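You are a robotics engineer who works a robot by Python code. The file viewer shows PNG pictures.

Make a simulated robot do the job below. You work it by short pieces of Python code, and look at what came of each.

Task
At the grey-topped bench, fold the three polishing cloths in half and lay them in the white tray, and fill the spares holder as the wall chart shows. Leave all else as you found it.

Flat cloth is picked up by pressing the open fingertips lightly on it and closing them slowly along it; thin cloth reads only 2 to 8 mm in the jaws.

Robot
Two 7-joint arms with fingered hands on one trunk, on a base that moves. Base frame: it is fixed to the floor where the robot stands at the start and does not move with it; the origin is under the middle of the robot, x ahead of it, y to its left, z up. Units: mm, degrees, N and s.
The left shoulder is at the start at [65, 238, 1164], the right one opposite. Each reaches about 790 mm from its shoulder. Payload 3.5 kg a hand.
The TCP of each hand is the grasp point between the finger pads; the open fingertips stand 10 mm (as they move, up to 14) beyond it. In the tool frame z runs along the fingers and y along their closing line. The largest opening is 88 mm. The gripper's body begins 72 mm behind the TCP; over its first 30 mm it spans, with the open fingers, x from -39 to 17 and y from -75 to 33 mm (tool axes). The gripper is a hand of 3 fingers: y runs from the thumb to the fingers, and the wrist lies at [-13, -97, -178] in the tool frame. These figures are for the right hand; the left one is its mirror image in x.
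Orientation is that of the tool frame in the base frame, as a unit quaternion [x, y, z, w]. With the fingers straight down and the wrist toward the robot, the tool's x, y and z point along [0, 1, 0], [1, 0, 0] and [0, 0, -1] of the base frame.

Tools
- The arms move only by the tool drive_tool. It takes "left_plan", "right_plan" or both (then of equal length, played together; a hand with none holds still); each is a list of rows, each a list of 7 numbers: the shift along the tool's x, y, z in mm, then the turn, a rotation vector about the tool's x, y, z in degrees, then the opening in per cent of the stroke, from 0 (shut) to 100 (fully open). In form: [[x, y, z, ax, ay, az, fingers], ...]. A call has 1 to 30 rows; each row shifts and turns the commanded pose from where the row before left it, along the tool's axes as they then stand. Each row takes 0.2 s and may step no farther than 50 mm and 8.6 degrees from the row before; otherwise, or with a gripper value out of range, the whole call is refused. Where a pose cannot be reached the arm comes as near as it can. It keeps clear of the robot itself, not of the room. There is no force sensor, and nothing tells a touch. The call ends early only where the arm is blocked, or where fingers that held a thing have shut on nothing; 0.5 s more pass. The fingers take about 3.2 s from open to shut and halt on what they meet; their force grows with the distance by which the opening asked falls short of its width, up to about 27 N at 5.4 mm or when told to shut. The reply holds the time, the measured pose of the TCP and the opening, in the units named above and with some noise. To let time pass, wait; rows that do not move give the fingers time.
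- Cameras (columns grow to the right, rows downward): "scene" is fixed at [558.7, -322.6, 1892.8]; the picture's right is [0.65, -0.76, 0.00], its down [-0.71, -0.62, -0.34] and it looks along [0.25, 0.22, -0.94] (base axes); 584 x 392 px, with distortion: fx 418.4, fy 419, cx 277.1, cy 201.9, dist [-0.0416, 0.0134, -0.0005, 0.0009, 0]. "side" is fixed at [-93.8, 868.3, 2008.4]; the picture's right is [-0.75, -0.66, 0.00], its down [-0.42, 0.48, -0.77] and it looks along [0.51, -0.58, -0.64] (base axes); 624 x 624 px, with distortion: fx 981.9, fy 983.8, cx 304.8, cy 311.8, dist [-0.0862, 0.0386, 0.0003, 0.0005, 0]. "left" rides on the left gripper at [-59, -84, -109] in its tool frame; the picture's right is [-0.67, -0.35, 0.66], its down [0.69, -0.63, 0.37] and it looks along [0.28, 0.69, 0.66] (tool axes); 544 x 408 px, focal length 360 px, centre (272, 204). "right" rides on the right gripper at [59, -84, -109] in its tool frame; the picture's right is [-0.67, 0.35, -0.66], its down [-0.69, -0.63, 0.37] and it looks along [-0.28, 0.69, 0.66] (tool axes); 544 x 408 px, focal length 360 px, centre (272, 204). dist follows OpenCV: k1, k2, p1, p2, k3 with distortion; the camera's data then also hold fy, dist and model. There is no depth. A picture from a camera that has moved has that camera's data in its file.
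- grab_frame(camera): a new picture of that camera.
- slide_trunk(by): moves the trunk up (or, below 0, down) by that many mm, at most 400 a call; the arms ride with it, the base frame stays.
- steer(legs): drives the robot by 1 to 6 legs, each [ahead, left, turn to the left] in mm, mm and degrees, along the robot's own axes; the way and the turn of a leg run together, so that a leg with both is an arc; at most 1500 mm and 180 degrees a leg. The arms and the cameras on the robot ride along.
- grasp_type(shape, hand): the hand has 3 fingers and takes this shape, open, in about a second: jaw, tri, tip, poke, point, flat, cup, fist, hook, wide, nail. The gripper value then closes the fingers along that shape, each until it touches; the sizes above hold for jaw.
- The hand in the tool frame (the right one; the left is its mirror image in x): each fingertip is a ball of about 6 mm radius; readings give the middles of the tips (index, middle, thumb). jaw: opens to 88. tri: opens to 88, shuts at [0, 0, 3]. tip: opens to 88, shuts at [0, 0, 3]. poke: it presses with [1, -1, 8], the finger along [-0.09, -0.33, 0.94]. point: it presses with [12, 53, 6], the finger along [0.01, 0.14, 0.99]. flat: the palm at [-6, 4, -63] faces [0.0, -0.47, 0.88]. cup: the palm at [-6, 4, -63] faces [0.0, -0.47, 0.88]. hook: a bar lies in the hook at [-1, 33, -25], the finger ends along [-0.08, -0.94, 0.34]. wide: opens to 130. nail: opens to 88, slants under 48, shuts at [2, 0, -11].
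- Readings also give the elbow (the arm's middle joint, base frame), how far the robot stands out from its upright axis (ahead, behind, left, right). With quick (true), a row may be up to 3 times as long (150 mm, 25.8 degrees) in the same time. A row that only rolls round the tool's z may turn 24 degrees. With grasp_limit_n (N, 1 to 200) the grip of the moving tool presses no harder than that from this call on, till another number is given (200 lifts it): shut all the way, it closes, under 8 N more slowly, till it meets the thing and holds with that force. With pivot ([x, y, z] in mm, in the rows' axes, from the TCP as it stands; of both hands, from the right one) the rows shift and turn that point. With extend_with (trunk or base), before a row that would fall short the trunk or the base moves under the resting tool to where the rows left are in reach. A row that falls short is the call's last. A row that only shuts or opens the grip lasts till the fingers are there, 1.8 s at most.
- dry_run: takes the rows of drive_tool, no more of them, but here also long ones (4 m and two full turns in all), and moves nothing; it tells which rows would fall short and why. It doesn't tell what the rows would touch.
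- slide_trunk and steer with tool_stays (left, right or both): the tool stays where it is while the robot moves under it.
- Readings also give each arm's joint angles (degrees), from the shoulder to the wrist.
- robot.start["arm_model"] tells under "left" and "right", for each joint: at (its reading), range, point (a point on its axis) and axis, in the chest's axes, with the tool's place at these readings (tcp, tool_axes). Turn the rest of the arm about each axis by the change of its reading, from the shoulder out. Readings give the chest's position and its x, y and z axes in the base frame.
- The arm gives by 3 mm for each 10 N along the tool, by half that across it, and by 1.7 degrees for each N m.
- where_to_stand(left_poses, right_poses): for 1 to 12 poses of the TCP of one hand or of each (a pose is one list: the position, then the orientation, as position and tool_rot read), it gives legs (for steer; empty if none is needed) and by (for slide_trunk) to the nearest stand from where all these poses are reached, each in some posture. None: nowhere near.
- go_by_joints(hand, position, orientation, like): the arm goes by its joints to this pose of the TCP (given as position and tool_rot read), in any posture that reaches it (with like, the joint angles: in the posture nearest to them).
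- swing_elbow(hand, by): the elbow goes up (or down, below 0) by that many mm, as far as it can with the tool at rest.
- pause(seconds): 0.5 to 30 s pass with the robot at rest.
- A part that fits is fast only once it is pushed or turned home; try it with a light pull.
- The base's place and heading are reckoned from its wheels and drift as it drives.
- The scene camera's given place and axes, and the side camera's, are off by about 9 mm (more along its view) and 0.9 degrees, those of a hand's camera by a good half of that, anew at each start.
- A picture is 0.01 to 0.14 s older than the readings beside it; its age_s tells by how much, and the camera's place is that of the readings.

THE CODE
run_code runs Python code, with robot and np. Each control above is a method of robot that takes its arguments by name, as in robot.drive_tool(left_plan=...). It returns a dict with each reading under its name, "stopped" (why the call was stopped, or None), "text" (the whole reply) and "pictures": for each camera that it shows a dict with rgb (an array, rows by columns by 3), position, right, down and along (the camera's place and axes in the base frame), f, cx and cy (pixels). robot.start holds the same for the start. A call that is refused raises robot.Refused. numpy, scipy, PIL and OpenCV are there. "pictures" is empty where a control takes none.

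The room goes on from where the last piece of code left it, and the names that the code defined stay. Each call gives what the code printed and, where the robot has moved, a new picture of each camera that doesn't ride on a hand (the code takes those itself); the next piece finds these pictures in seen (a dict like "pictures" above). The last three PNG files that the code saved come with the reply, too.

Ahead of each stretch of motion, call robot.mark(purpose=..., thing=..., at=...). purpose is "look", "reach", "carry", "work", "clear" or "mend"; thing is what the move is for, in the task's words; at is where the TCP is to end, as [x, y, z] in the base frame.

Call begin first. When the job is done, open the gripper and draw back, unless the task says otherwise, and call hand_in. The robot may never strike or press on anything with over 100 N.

Request:
begin()

```text
The code runs in /workdir/runs/start0.
clock: 0.0
left_position: [451.4, 121.6, 989.2]
left_tool_rot: [0.707, 0.707, 0.0, 0.0]
left_grip_width: 87.6
left_shape: jaw
left_fingertips: [[-4.7, 49.0, 1.9], [8.8, 49.8, 3.5], [-0.4, -51.3, 1.5]]
left_joint angles: [57.6, 43.4, -38.3, 129.3, 92.5, -138.6, 121.8]
left_elbow: [299.0, 388.0, 1044.0]
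right_position: [421.0, -256.4, 945.1]
right_tool_rot: [0.707, 0.707, 0.0, -0.001]
right_grip_width: 87.6
right_shape: jaw
right_fingertips: [[5.0, 48.9, 2.1], [-8.5, 49.5, 3.0], [-0.1, -49.8, 0.8]]
right_joint angles: [22.5, 23.6, 3.7, 136.9, 81.7, -148.1, 80.2]
right_elbow: [165.0, -352.0, 899.0]
trunk travel left (down, up): [-238.0, 217.0]
robot x, y, heading: [0.3, -1.7, 0.0]
stands out: [520.0, 230.0, 460.0, 420.0]
chest position: [10.9, -0.2, 1161.0]
chest axes: [[0.9918, 0.0, -0.1279], [0.0, 1.0, 0.0002], [0.1279, -0.0002, 0.9918]]
at 0 s; pictures: scene, side
```

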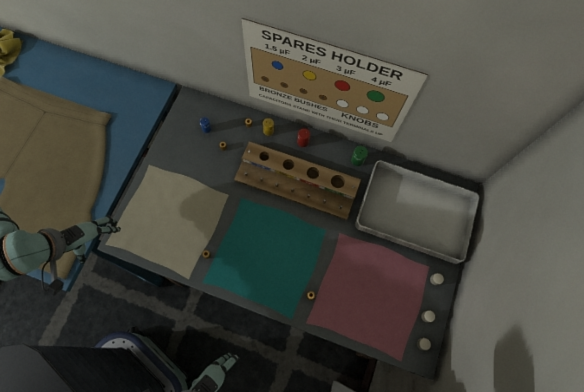

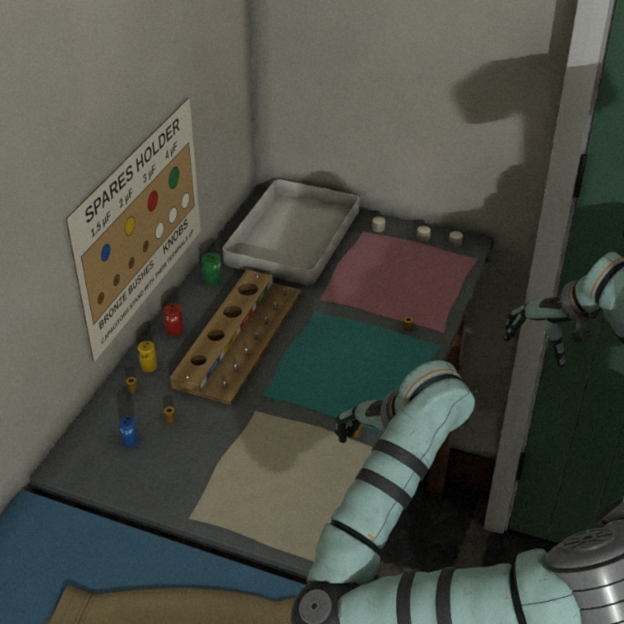

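```python
import numpy as np, cv2, os
from PIL import Image
st=robot.start
print(st.keys())
for k,v in st['pictures'].items():
    print(k,{a:(b if a!='rgb' else b.shape) for a,b in v.items()})
print(st['arm_model'])
print(st['text'])
def save(name,img,scale=1,box=None):
    im=Image.fromarray(img)
    if box: im=im.crop(box)
    if scale!=1: im=im.resize((int(im.width*scale),int(im.height*scale)),Image.BICUBIC)
    im.save(name)
save('a.png',st['pictures']['scene']['rgb'],4,(170,0,500,240))
save('b.png',st['pictures']['side']['rgb'],3,(40,80,400,480))
print(os.getcwd())
```

```text
dict_keys(['stopped', 'text', 'clock', 'left_position', 'left_tool_rot', 'left_grip_width', 'left_shape', 'left_fingertips', 'left_joint angles', 'left_elbow', 'right_position', 'right_tool_rot', 'right_grip_width', 'right_shape', 'right_fingertips', 'right_joint angles', 'right_elbow', 'trunk travel left (down, up)', 'robot x, y, heading', 'stands out', 'chest position', 'chest axes', 'pictures', 'arm_model'])
scene {'position': array([ 558.7, -322.6, 1892.8]), 'right': array([ 0.6545, -0.756 ,  0.    ]), 'down': array([-0.712 , -0.6165, -0.3362]), 'along': array([ 0.2542,  0.22  , -0.9418]), 'f': 418.4, 'cx': 277.1, 'cy': 201.9, 'fy': 419.0, 'dist': array([-0.0416,  0.0134, -0.0005,  0.0009,  0.    ]), 'model': 'radial', 'age_s': 0.101, 'rgb': (392, 584, 3)}
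right {'position': array([ 337.2, -198.6, 1054.3]), 'right': array([ 0.3499, -0.6706,  0.6541]), 'down': array([-0.6288, -0.6857, -0.3666]), 'along': array([ 0.6944, -0.283 , -0.6617]), 'f': 359.6, 'cx': 272.0, 'cy': 204.0, 'age_s': 0.027, 'rgb': (408, 544, 3)}
left {'position': array([ 366.6,   62.7, 1098. ]), 'right': array([-0.3474, -0.6702, -0.6559]), 'down': array([-0.6295,  0.6851, -0.3667]), 'along': array([ 0.695 ,  0.2855, -0.6598]), 'f': 359.6, 'cx': 272.0, 'cy': 204.0, 'age_s': 0.037, 'rgb': (408, 544, 3)}
side {'position': array([ -93.8,  868.3, 2008.4]), 'right': array([-0.7502, -0.6612,  0.    ]), 'down': array([-0.4218,  0.4786, -0.7701]), 'along': array([ 0.5092, -0.5777, -0.638 ]), 'f': 981.9, 'cx': 304.8, 'cy': 311.8, 'fy': 983.8, 'dist': array([-0.0862,  0.0386,  0.0003,  0.0005,  0.    ]), 'model': 'radial', 'age_s': 0.101, 'rgb': (624, 624, 3)}
{'left': {'at': [57.57, 43.4, -38.32, 129.25, 92.46, -138.57, 121.83], 'range': [[-66.0, 170.0], [-23.0, 147.0], [-147.0, 147.0], [2.0, 144.0], [-164.0, 164.0], [-164.0, 164.0], [-172.0, 172.0]], 'point': [[36.8, 173.2, 0.9], [53.6, 237.9, 9.7], [122.1, 288.8, -19.8], [300.7, 388.0, -79.3], [331.7, 307.0, -38.3], [336.5, 134.7, 51.6], [375.1, 134.7, 12.4]], 'axis': [[0.0008, -0.9554, -0.2954], [0.5342, -0.2493, 0.8078], [-0.7581, -0.5641, 0.3272], [-0.0377, -0.463, -0.8856], [-0.0245, 0.8864, -0.4624], [-0.8751, 0.4569, -0.1596], [-0.7014, 0.0004, 0.7128]], 'slides': [False, False, False, False, False, False, False], 'tcp': [455.9, 122.0, -112.0], 'tool_axes': [[0.0003, 1.0, -0.0003], [0.9914, -0.0003, 0.1312], [0.1312, -0.0003, -0.9914]]}, 'right': {'at': [22.49, 23.64, 3.7, 136.91, 81.71, -148.14, 80.21], 'range': [[-66.0, 170.0], [-23.0, 147.0], [-147.0, 147.0], [2.0, 144.0], [-164.0, 164.0], [-164.0, 164.0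], [-172.0, 172.0]], 'point': [[36.8, -172.8, 0.9], [44.4, -239.8, 2.4], [78.9, -274.0, -73.7], [186.1, -352.3, -240.0], [244.8, -329.9, -167.6], [312.5, -269.1, 4.2], [351.0, -269.0, -35.1]], 'axis': [[-0.0008, -0.9553, 0.2957], [-0.923, -0.1131, -0.3679], [0.3824, -0.3787, -0.8428], [-0.1035, -0.924, 0.3682], [0.3481, 0.3132, 0.8836], [0.9596, -0.1469, 0.2401], [0.7001, 0.0015, -0.714]], 'slides': [False, False, False, False, False, False, False], 'tcp': [431.5, -256.1, -159.6], 'tool_axes': [[-0.0006, 1.0, 0.0015], [0.9916, 0.0004, 0.1295], [0.1295, 0.0016, -0.9916]]}}
clock: 0.0
left_position: [451.4, 121.6, 989.2]
left_tool_rot: [0.707, 0.707, 0.0, 0.0]
left_grip_width: 87.6
left_shape: jaw
left_fingertips: [[-4.7, 49.0, 1.9], [8.8, 49.8, 3.5], [-0.4, -51.3, 1.5]]
left_joint angles: [57.6, 43.4, -38.3, 129.3, 92.5, -138.6, 121.8]
left_elbow: [299.0, 388.0, 1044.0]
right_position: [421.0, -256.4, 945.1]
right_tool_rot: [0.707, 0.707, 0.0, -0.001]
right_grip_width: 87.6
right_shape: jaw
right_fingertips: [[5.0, 48.9, 2.1], [-8.5, 49.5, 3.0], [-0.1, -49.8, 0.8]]
right_joint angles: [22.5, 23.6, 3.7, 136.9, 81.7, -148.1, 80.2]
right_elbow: [165.0, -352.0, 899.0]
trunk travel left (down, up): [-238.0, 217.0]
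robot x, y, heading: [0.3, -1.7, 0.0]
stands out: [520.0, 230.0, 460.0, 420.0]
chest position: [10.9, -0.2, 1161.0]
chest axes: [[0.9918, 0.0, -0.1279], [0.0, 1.0, 0.0002], [0.1279, -0.0002, 0.9918]]
/workdir/runs/start0
at 0 s; pictures: a.png, b.png
```

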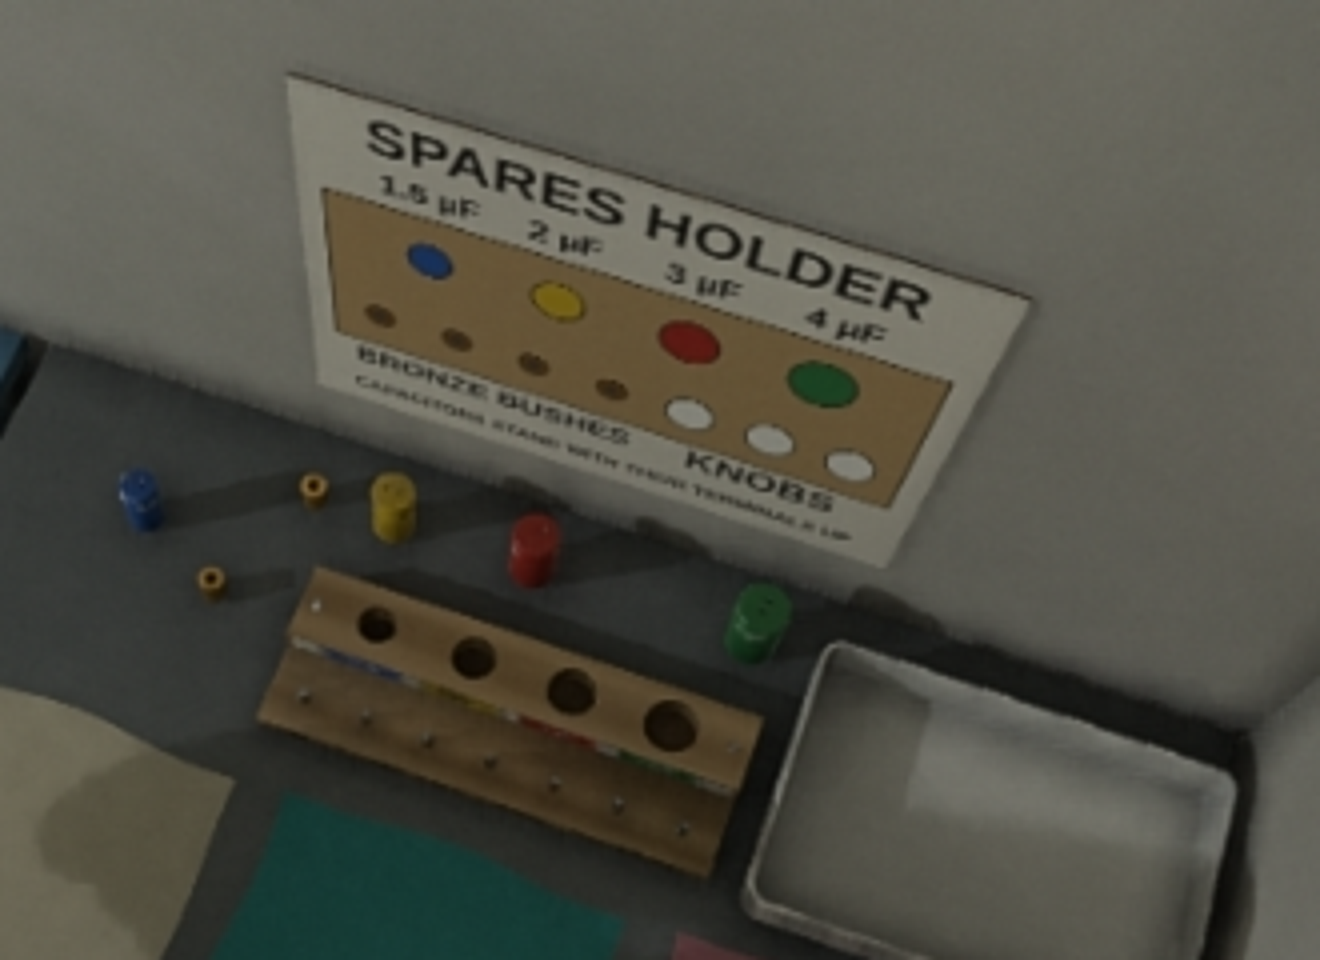

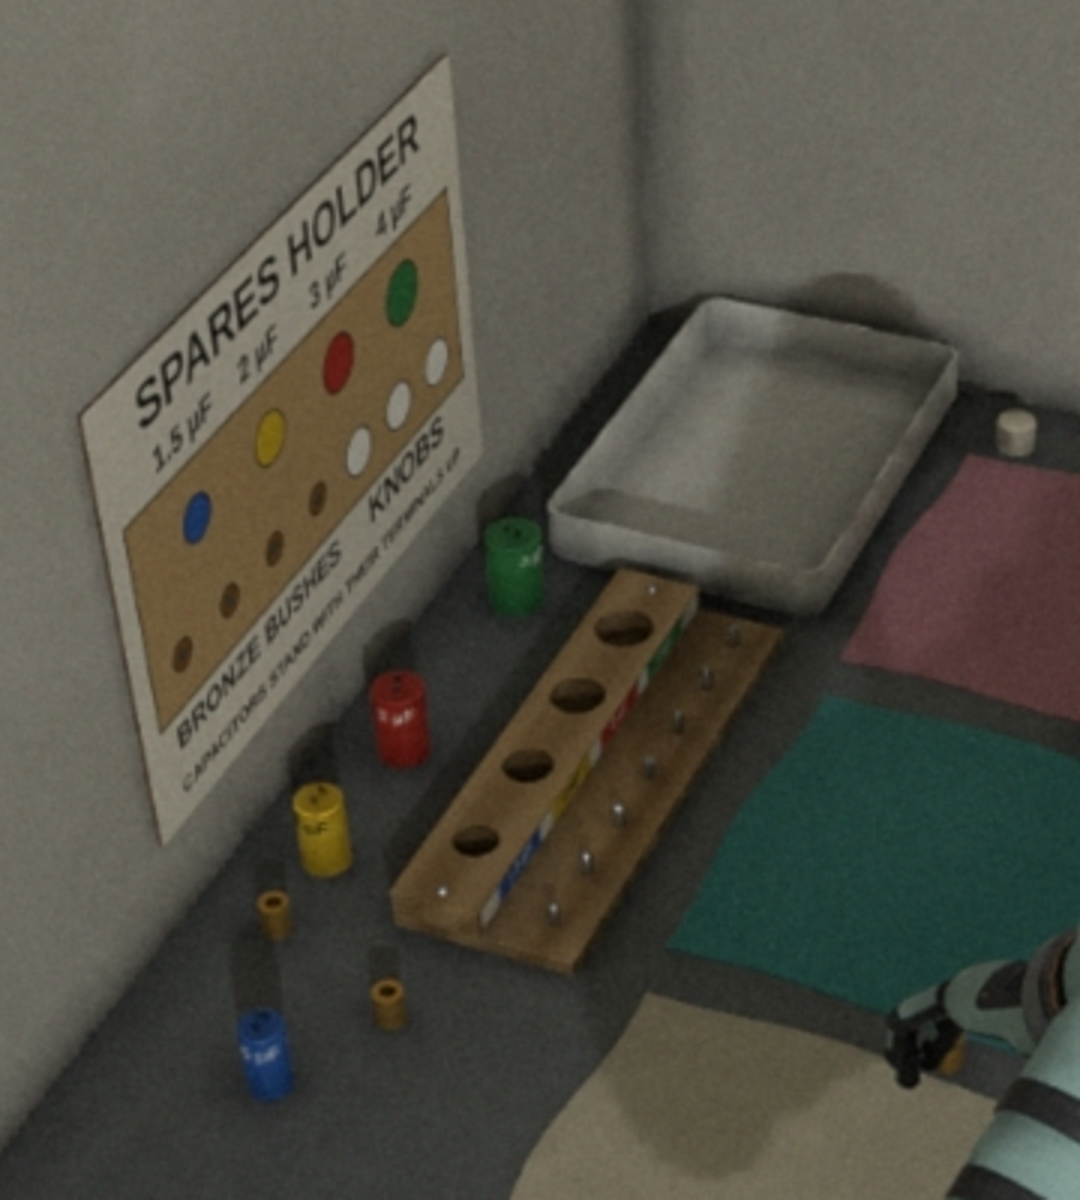

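```python
def grab(c,n=1):
    ims=[]
    for i in range(n):
        r=robot.grab_frame(camera=c)
        p=r['pictures'][c]
        ims.append(p['rgb'].astype(float))
    p=dict(p); p['rgb']=np.clip(np.mean(ims,0)+.5,0,255).astype(np.uint8)
    return p
P0={c:grab(c,6) for c in ['scene','side','left','right']}
def bright(img,g=0.7):
    return (255*(img/255.)**g).astype(np.uint8)
save('a.png',bright(P0['left']['rgb']),2)
save('b.png',bright(P0['right']['rgb']),2)
save('c.png',bright(P0['scene']['rgb']),2.5)
r=robot.grab_frame(camera='scene'); print(r.keys(), r['text'])
```

```text
dict_keys(['stopped', 'text', 'taken', 'pictures']) taken
at 0 s; pictures: a.png, b.png, c.png
```

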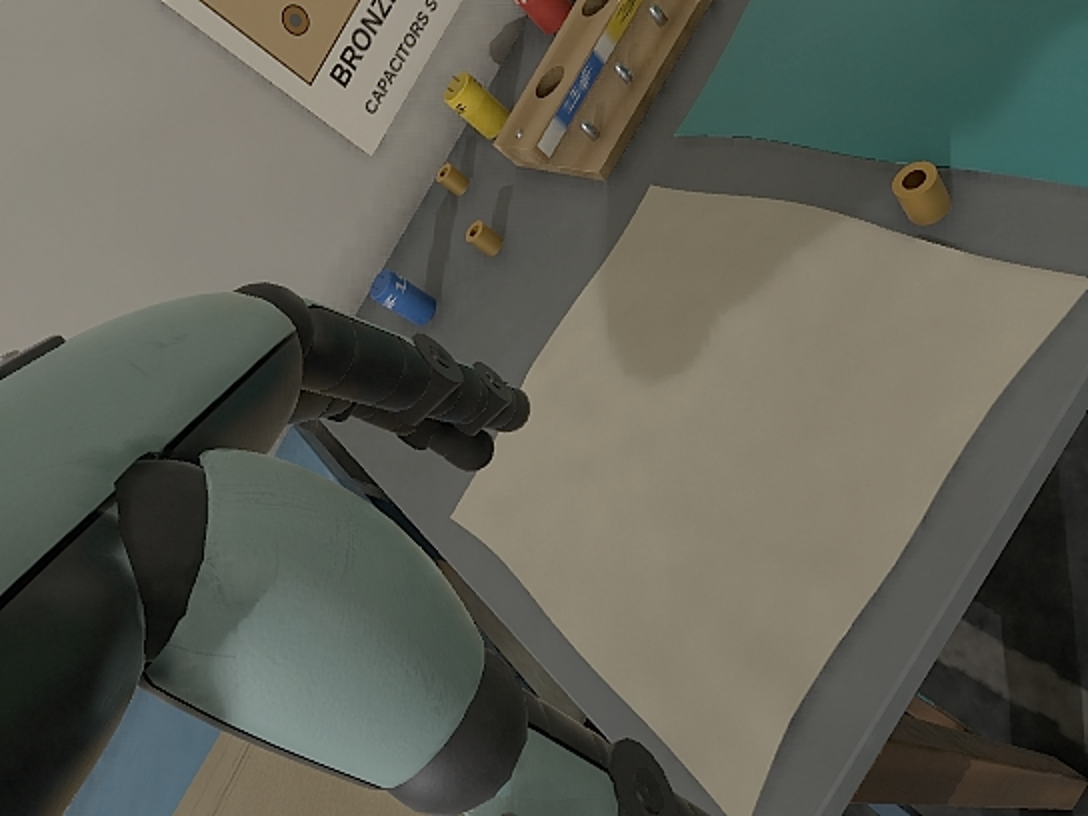

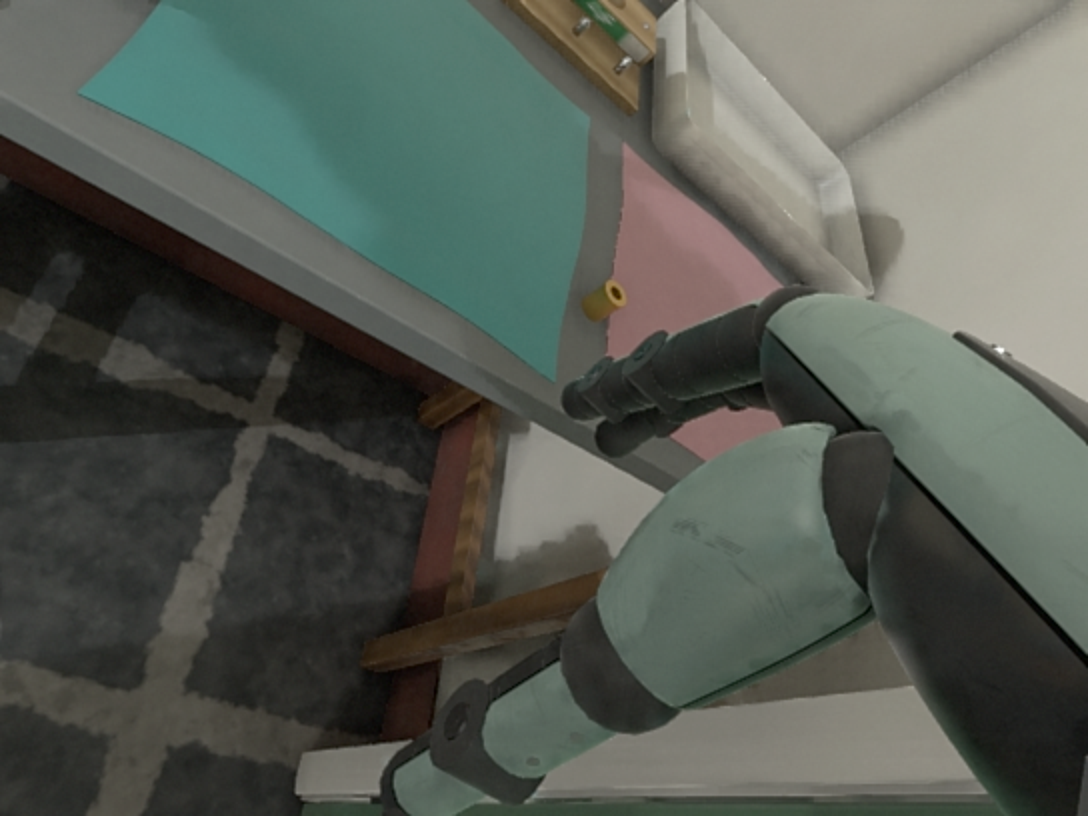

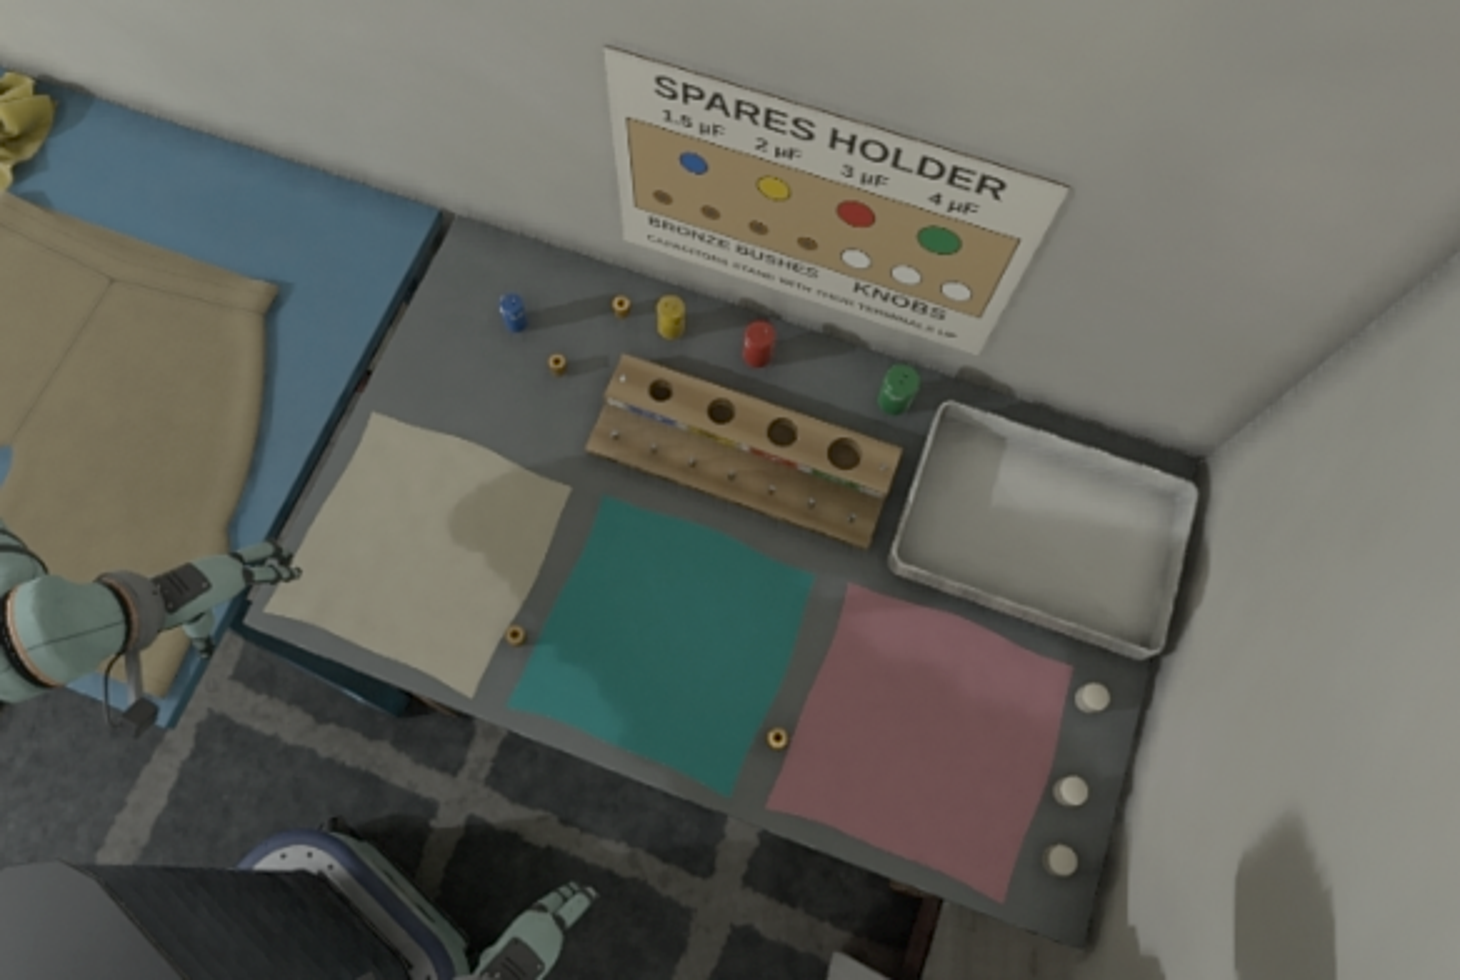

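```python
from scipy.spatial.transform import Rotation as Rot
from scipy.optimize import least_squares
from PIL import ImageDraw
np.set_printoptions(precision=2,suppress=True,linewidth=160)
def camR(p):
    M=np.array([p['right'],p['down'],p['along']],float)
    u,s,vt=np.linalg.svd(M); return u@vt
def K_(p): return np.array([[p['f'],0,p['cx']],[0,p.get('fy',p['f']),p['cy']],[0,0,1.]])
def D_(p): return np.array(p.get('dist',np.zeros(5)),float)
def proj(p,X):
    X=np.atleast_2d(np.array(X,float))
    c=(X-p['position'])@camR(p).T
    x=c[:,0]/c[:,2]; y=c[:,1]/c[:,2]
    k1,k2,p1,p2,k3=D_(p); r2=x*x+y*y
    rad=1+k1*r2+k2*r2*r2+k3*r2**3
    xd=x*rad+2*p1*x*y+p2*(r2+2*x*x); yd=y*rad+p1*(r2+2*y*y)+2*p2*x*y
    return np.stack([p['f']*xd+p['cx'],p.get('fy',p['f'])*yd+p['cy']],1)
def ray(p,uv):
    n=cv2.undistortPoints(np.array(uv,float).reshape(1,1,2),K_(p),D_(p)).ravel()
    d=camR(p).T@np.array([n[0],n[1],1.]); return d/np.linalg.norm(d)
def onz(p,uv,z):
    d=ray(p,uv); o=np.array(p['position'],float); return o+d*(z-o[2])/d[2]
def tri(obs):
    A=np.zeros((3,3)); b=np.zeros(3)
    for p,uv in obs:
        d=ray(p,uv); M=np.eye(3)-np.outer(d,d); A+=M; b+=M@p['position']
    X=np.linalg.solve(A,b)
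    return X,[float(np.linalg.norm(np.cross(X-p['position'],ray(p,uv)))) for p,uv in obs]
def crop(name,p,box,scale,pts=None,g=0.75,grid=10):
    img=p['rgb'] if isinstance(p,dict) else p
    im=Image.fromarray(bright(img,g)).crop(box)
    im=im.resize((int(im.width*scale),int(im.height*scale)),Image.BICUBIC)
    d=ImageDraw.Draw(im)
    f=lambda u,v:((u-box[0]+.5)*scale,(v-box[1]+.5)*scale)
    if grid:
        for u in range(-(-box[0]//grid)*grid,box[2],grid):
            x,_=f(u,0); d.line([(x,0),(x,6)],fill=(255,255,0)); d.text((x+1,6),str(u),fill=(255,255,0))
        for v in range(-(-box[1]//grid)*grid,box[3],grid):
            _,y=f(0,v); d.line([(0,y),(6,y)],fill=(255,255,0)); d.text((7,y-5),str(v),fill=(255,255,0))
    if pts is not None:
        for u,v in pts:
            x,y=f(u,v); d.ellipse([x-1.5,y-1.5,x+1.5,y+1.5],fill=(255,0,255))
    if name: im.save(name)
    return im
def un(x,y,box,s): return (x/s-.5+box[0], y/s-.5+box[1])
S=P0['scene'];D=P0['side'];L=P0['left'];R=P0['right']
# rough
f25=lambda x,y:(x/2.5-.5,y/2.5-.5)
f2=lambda x,y:(x/2-.5,y/2-.5)
print('beige far right',tri([(S,f25(571,486)),(D,(256,411)),(L,f2(651,185))]))
print('beige far left',tri([(S,f25(374,413)),(D,(190,517)),(L,f2(451,517))]))
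print('teal far left',tri([(S,f25(604,496)),(D,(263,395)),(L,f2(675,136))]))
print('teal far right',tri([(S,f25(814,576)),(D,(316,313)),(R,f2(589,120))]))
print('pink far left',tri([(S,f25(848,585)),(D,(321,300)),(R,f2(623,143))]))
crop('a.png',S,(90,100,370,330),5)
crop('b.png',S,(280,130,500,390),5)
crop('c.png',D,(180,160,520,460),4)
```

```text
beige far right (array([765.37,  44.01, 802.17]), [16.558319593743423, 15.852027169492892, 9.522367115972298])
beige far left (array([679.38, 277.81, 806.37]), [18.074006376429917, 13.153511669797643, 13.21315199667559])
teal far left (array([781.6 ,   9.45, 802.65]), [15.205588940037766, 16.253671604847916, 10.961126983026267])
teal far right (array([ 862.36, -226.57,  802.24]), [16.23761324238944, 14.92378383476806, 4.941156957421315])
pink far left (array([ 878.06, -259.3 ,  804.82]), [15.2882137847056, 15.077166384747658, 6.275148633340345])
at 0 s; pictures: a.png, b.png, c.png
```

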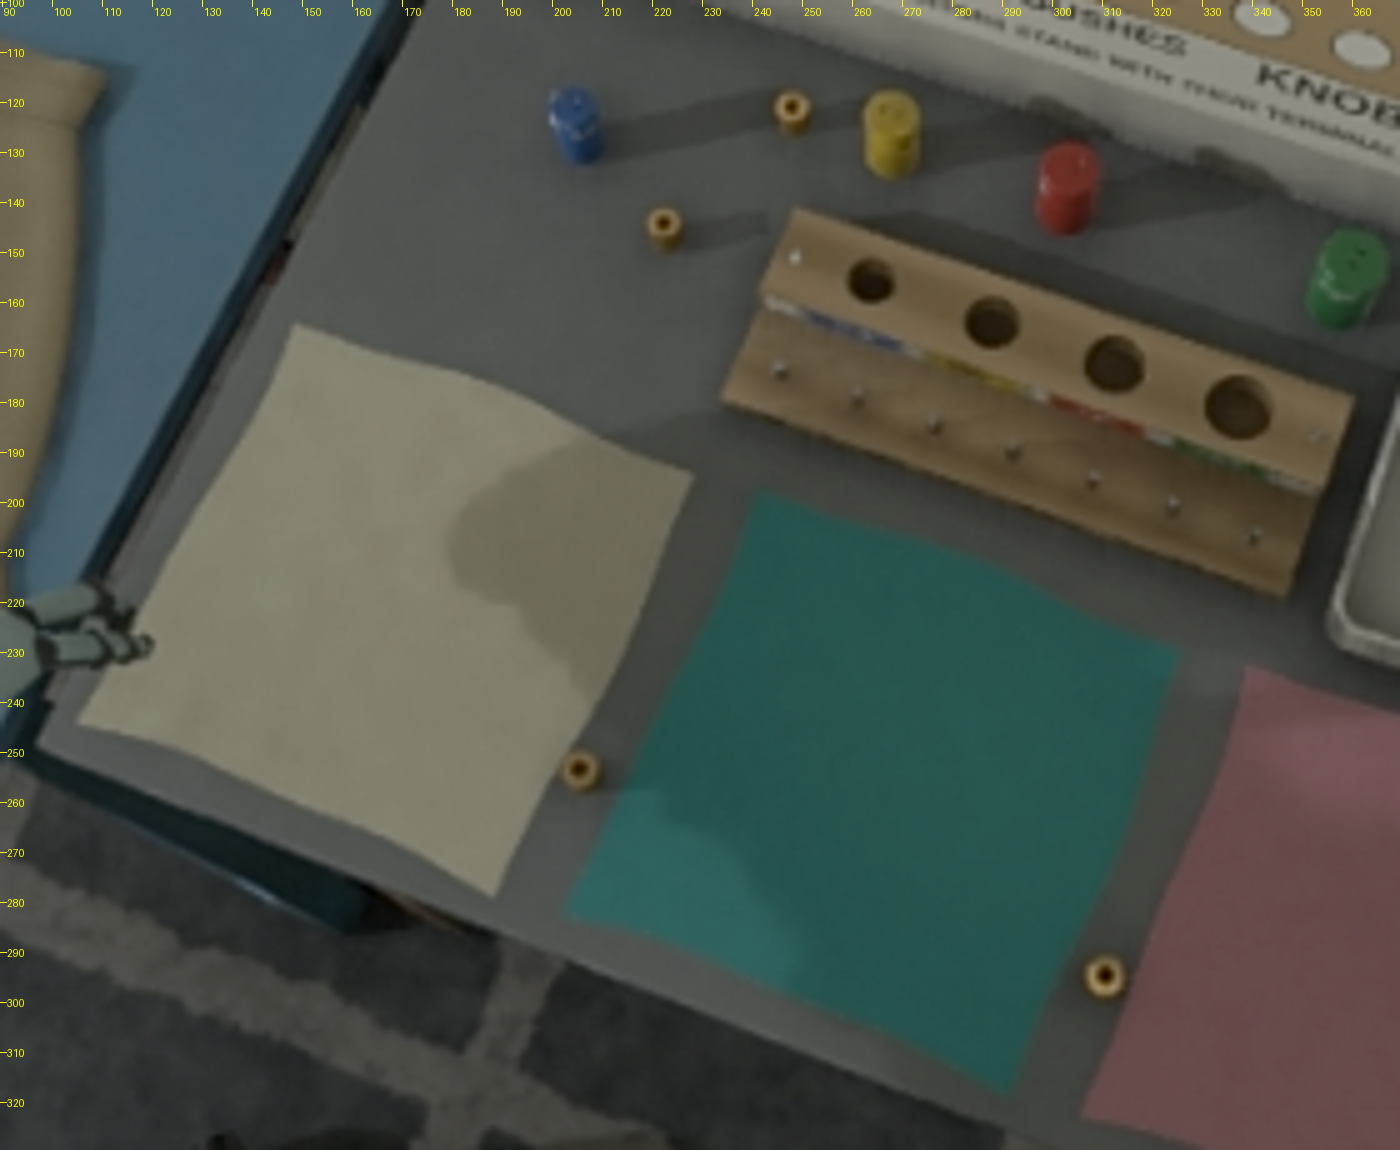

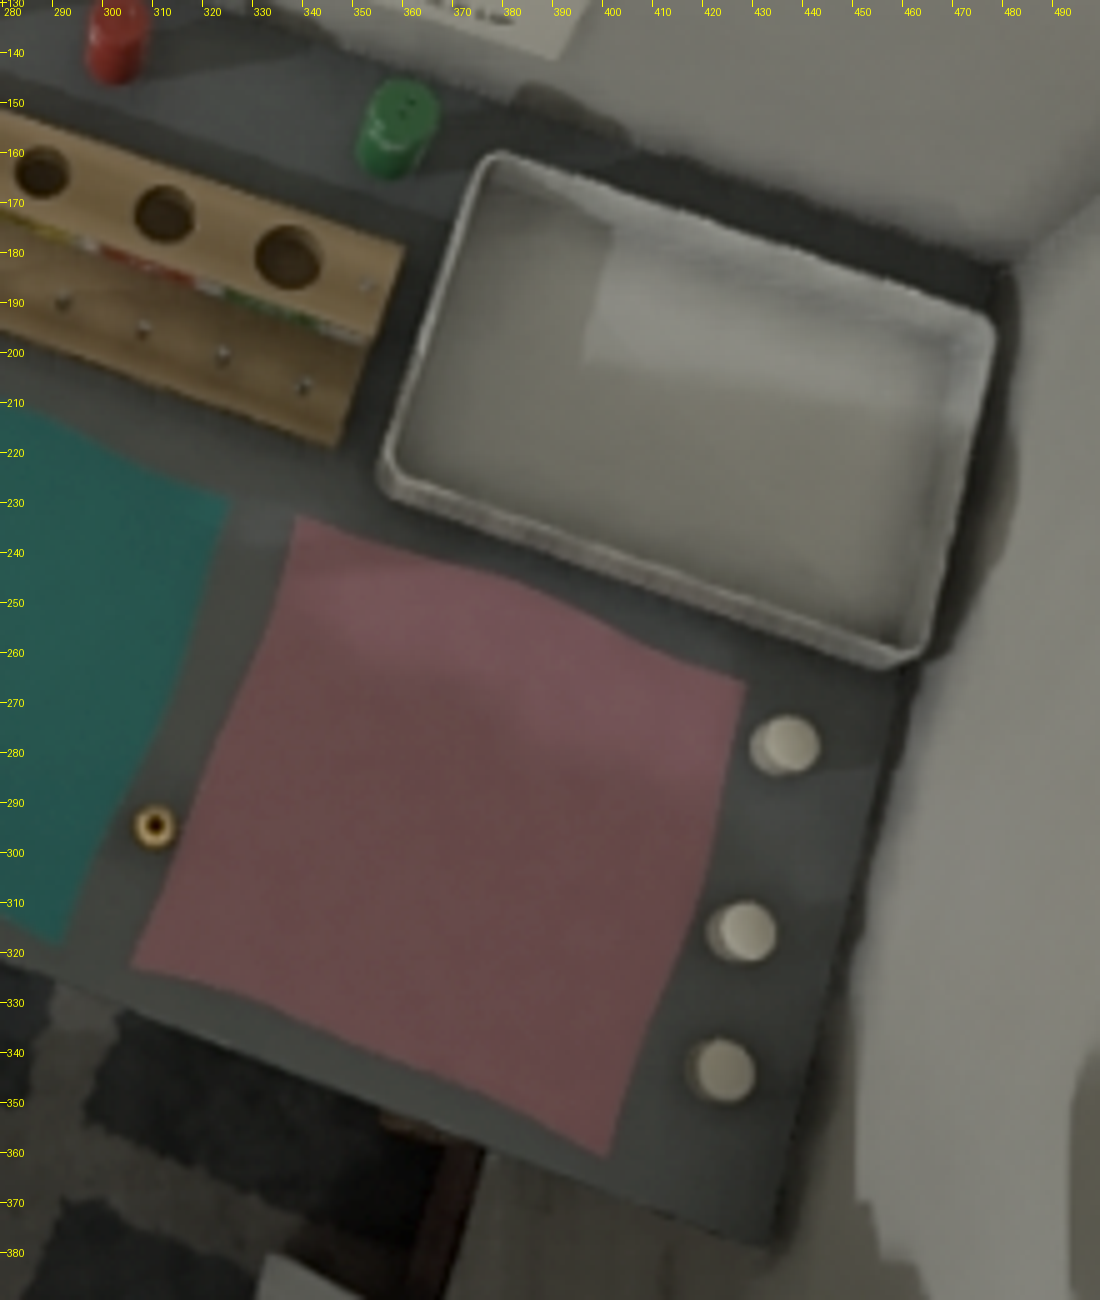

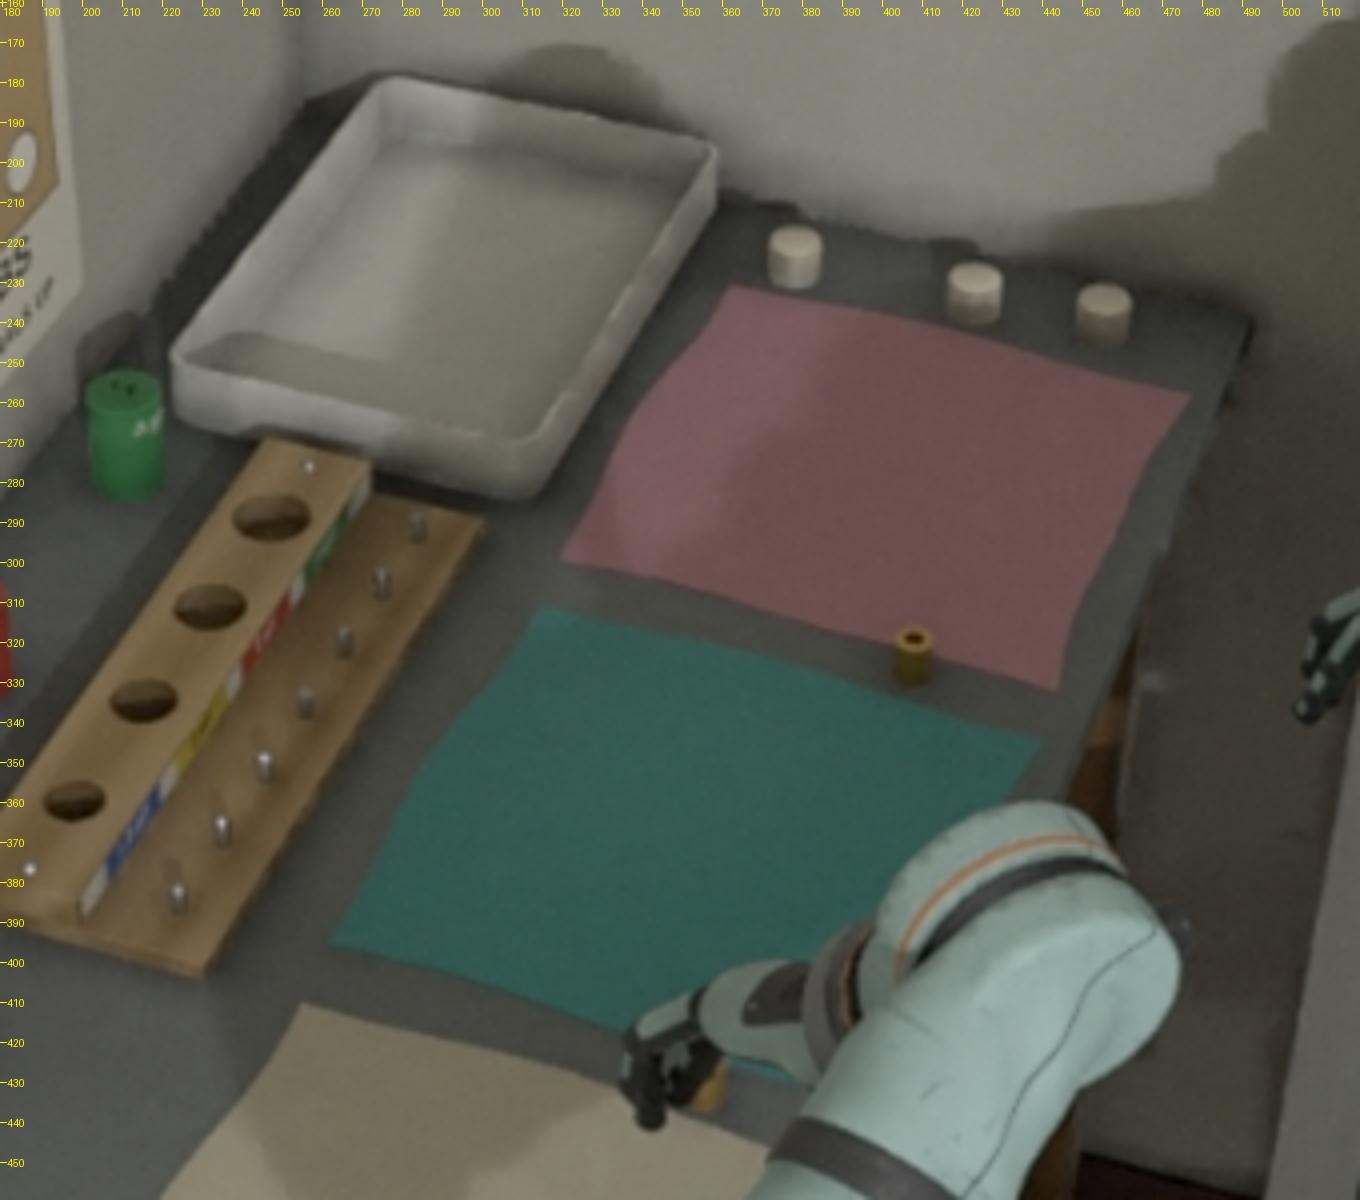

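```python
crop('a.png',D,(20,280,340,560),4)
crop('b.png',L,(160,0,544,160),4)
crop('c.png',R,(20,0,460,220),3.5)
```

```text
at 0 s; pictures: a.png, b.png, c.png
```

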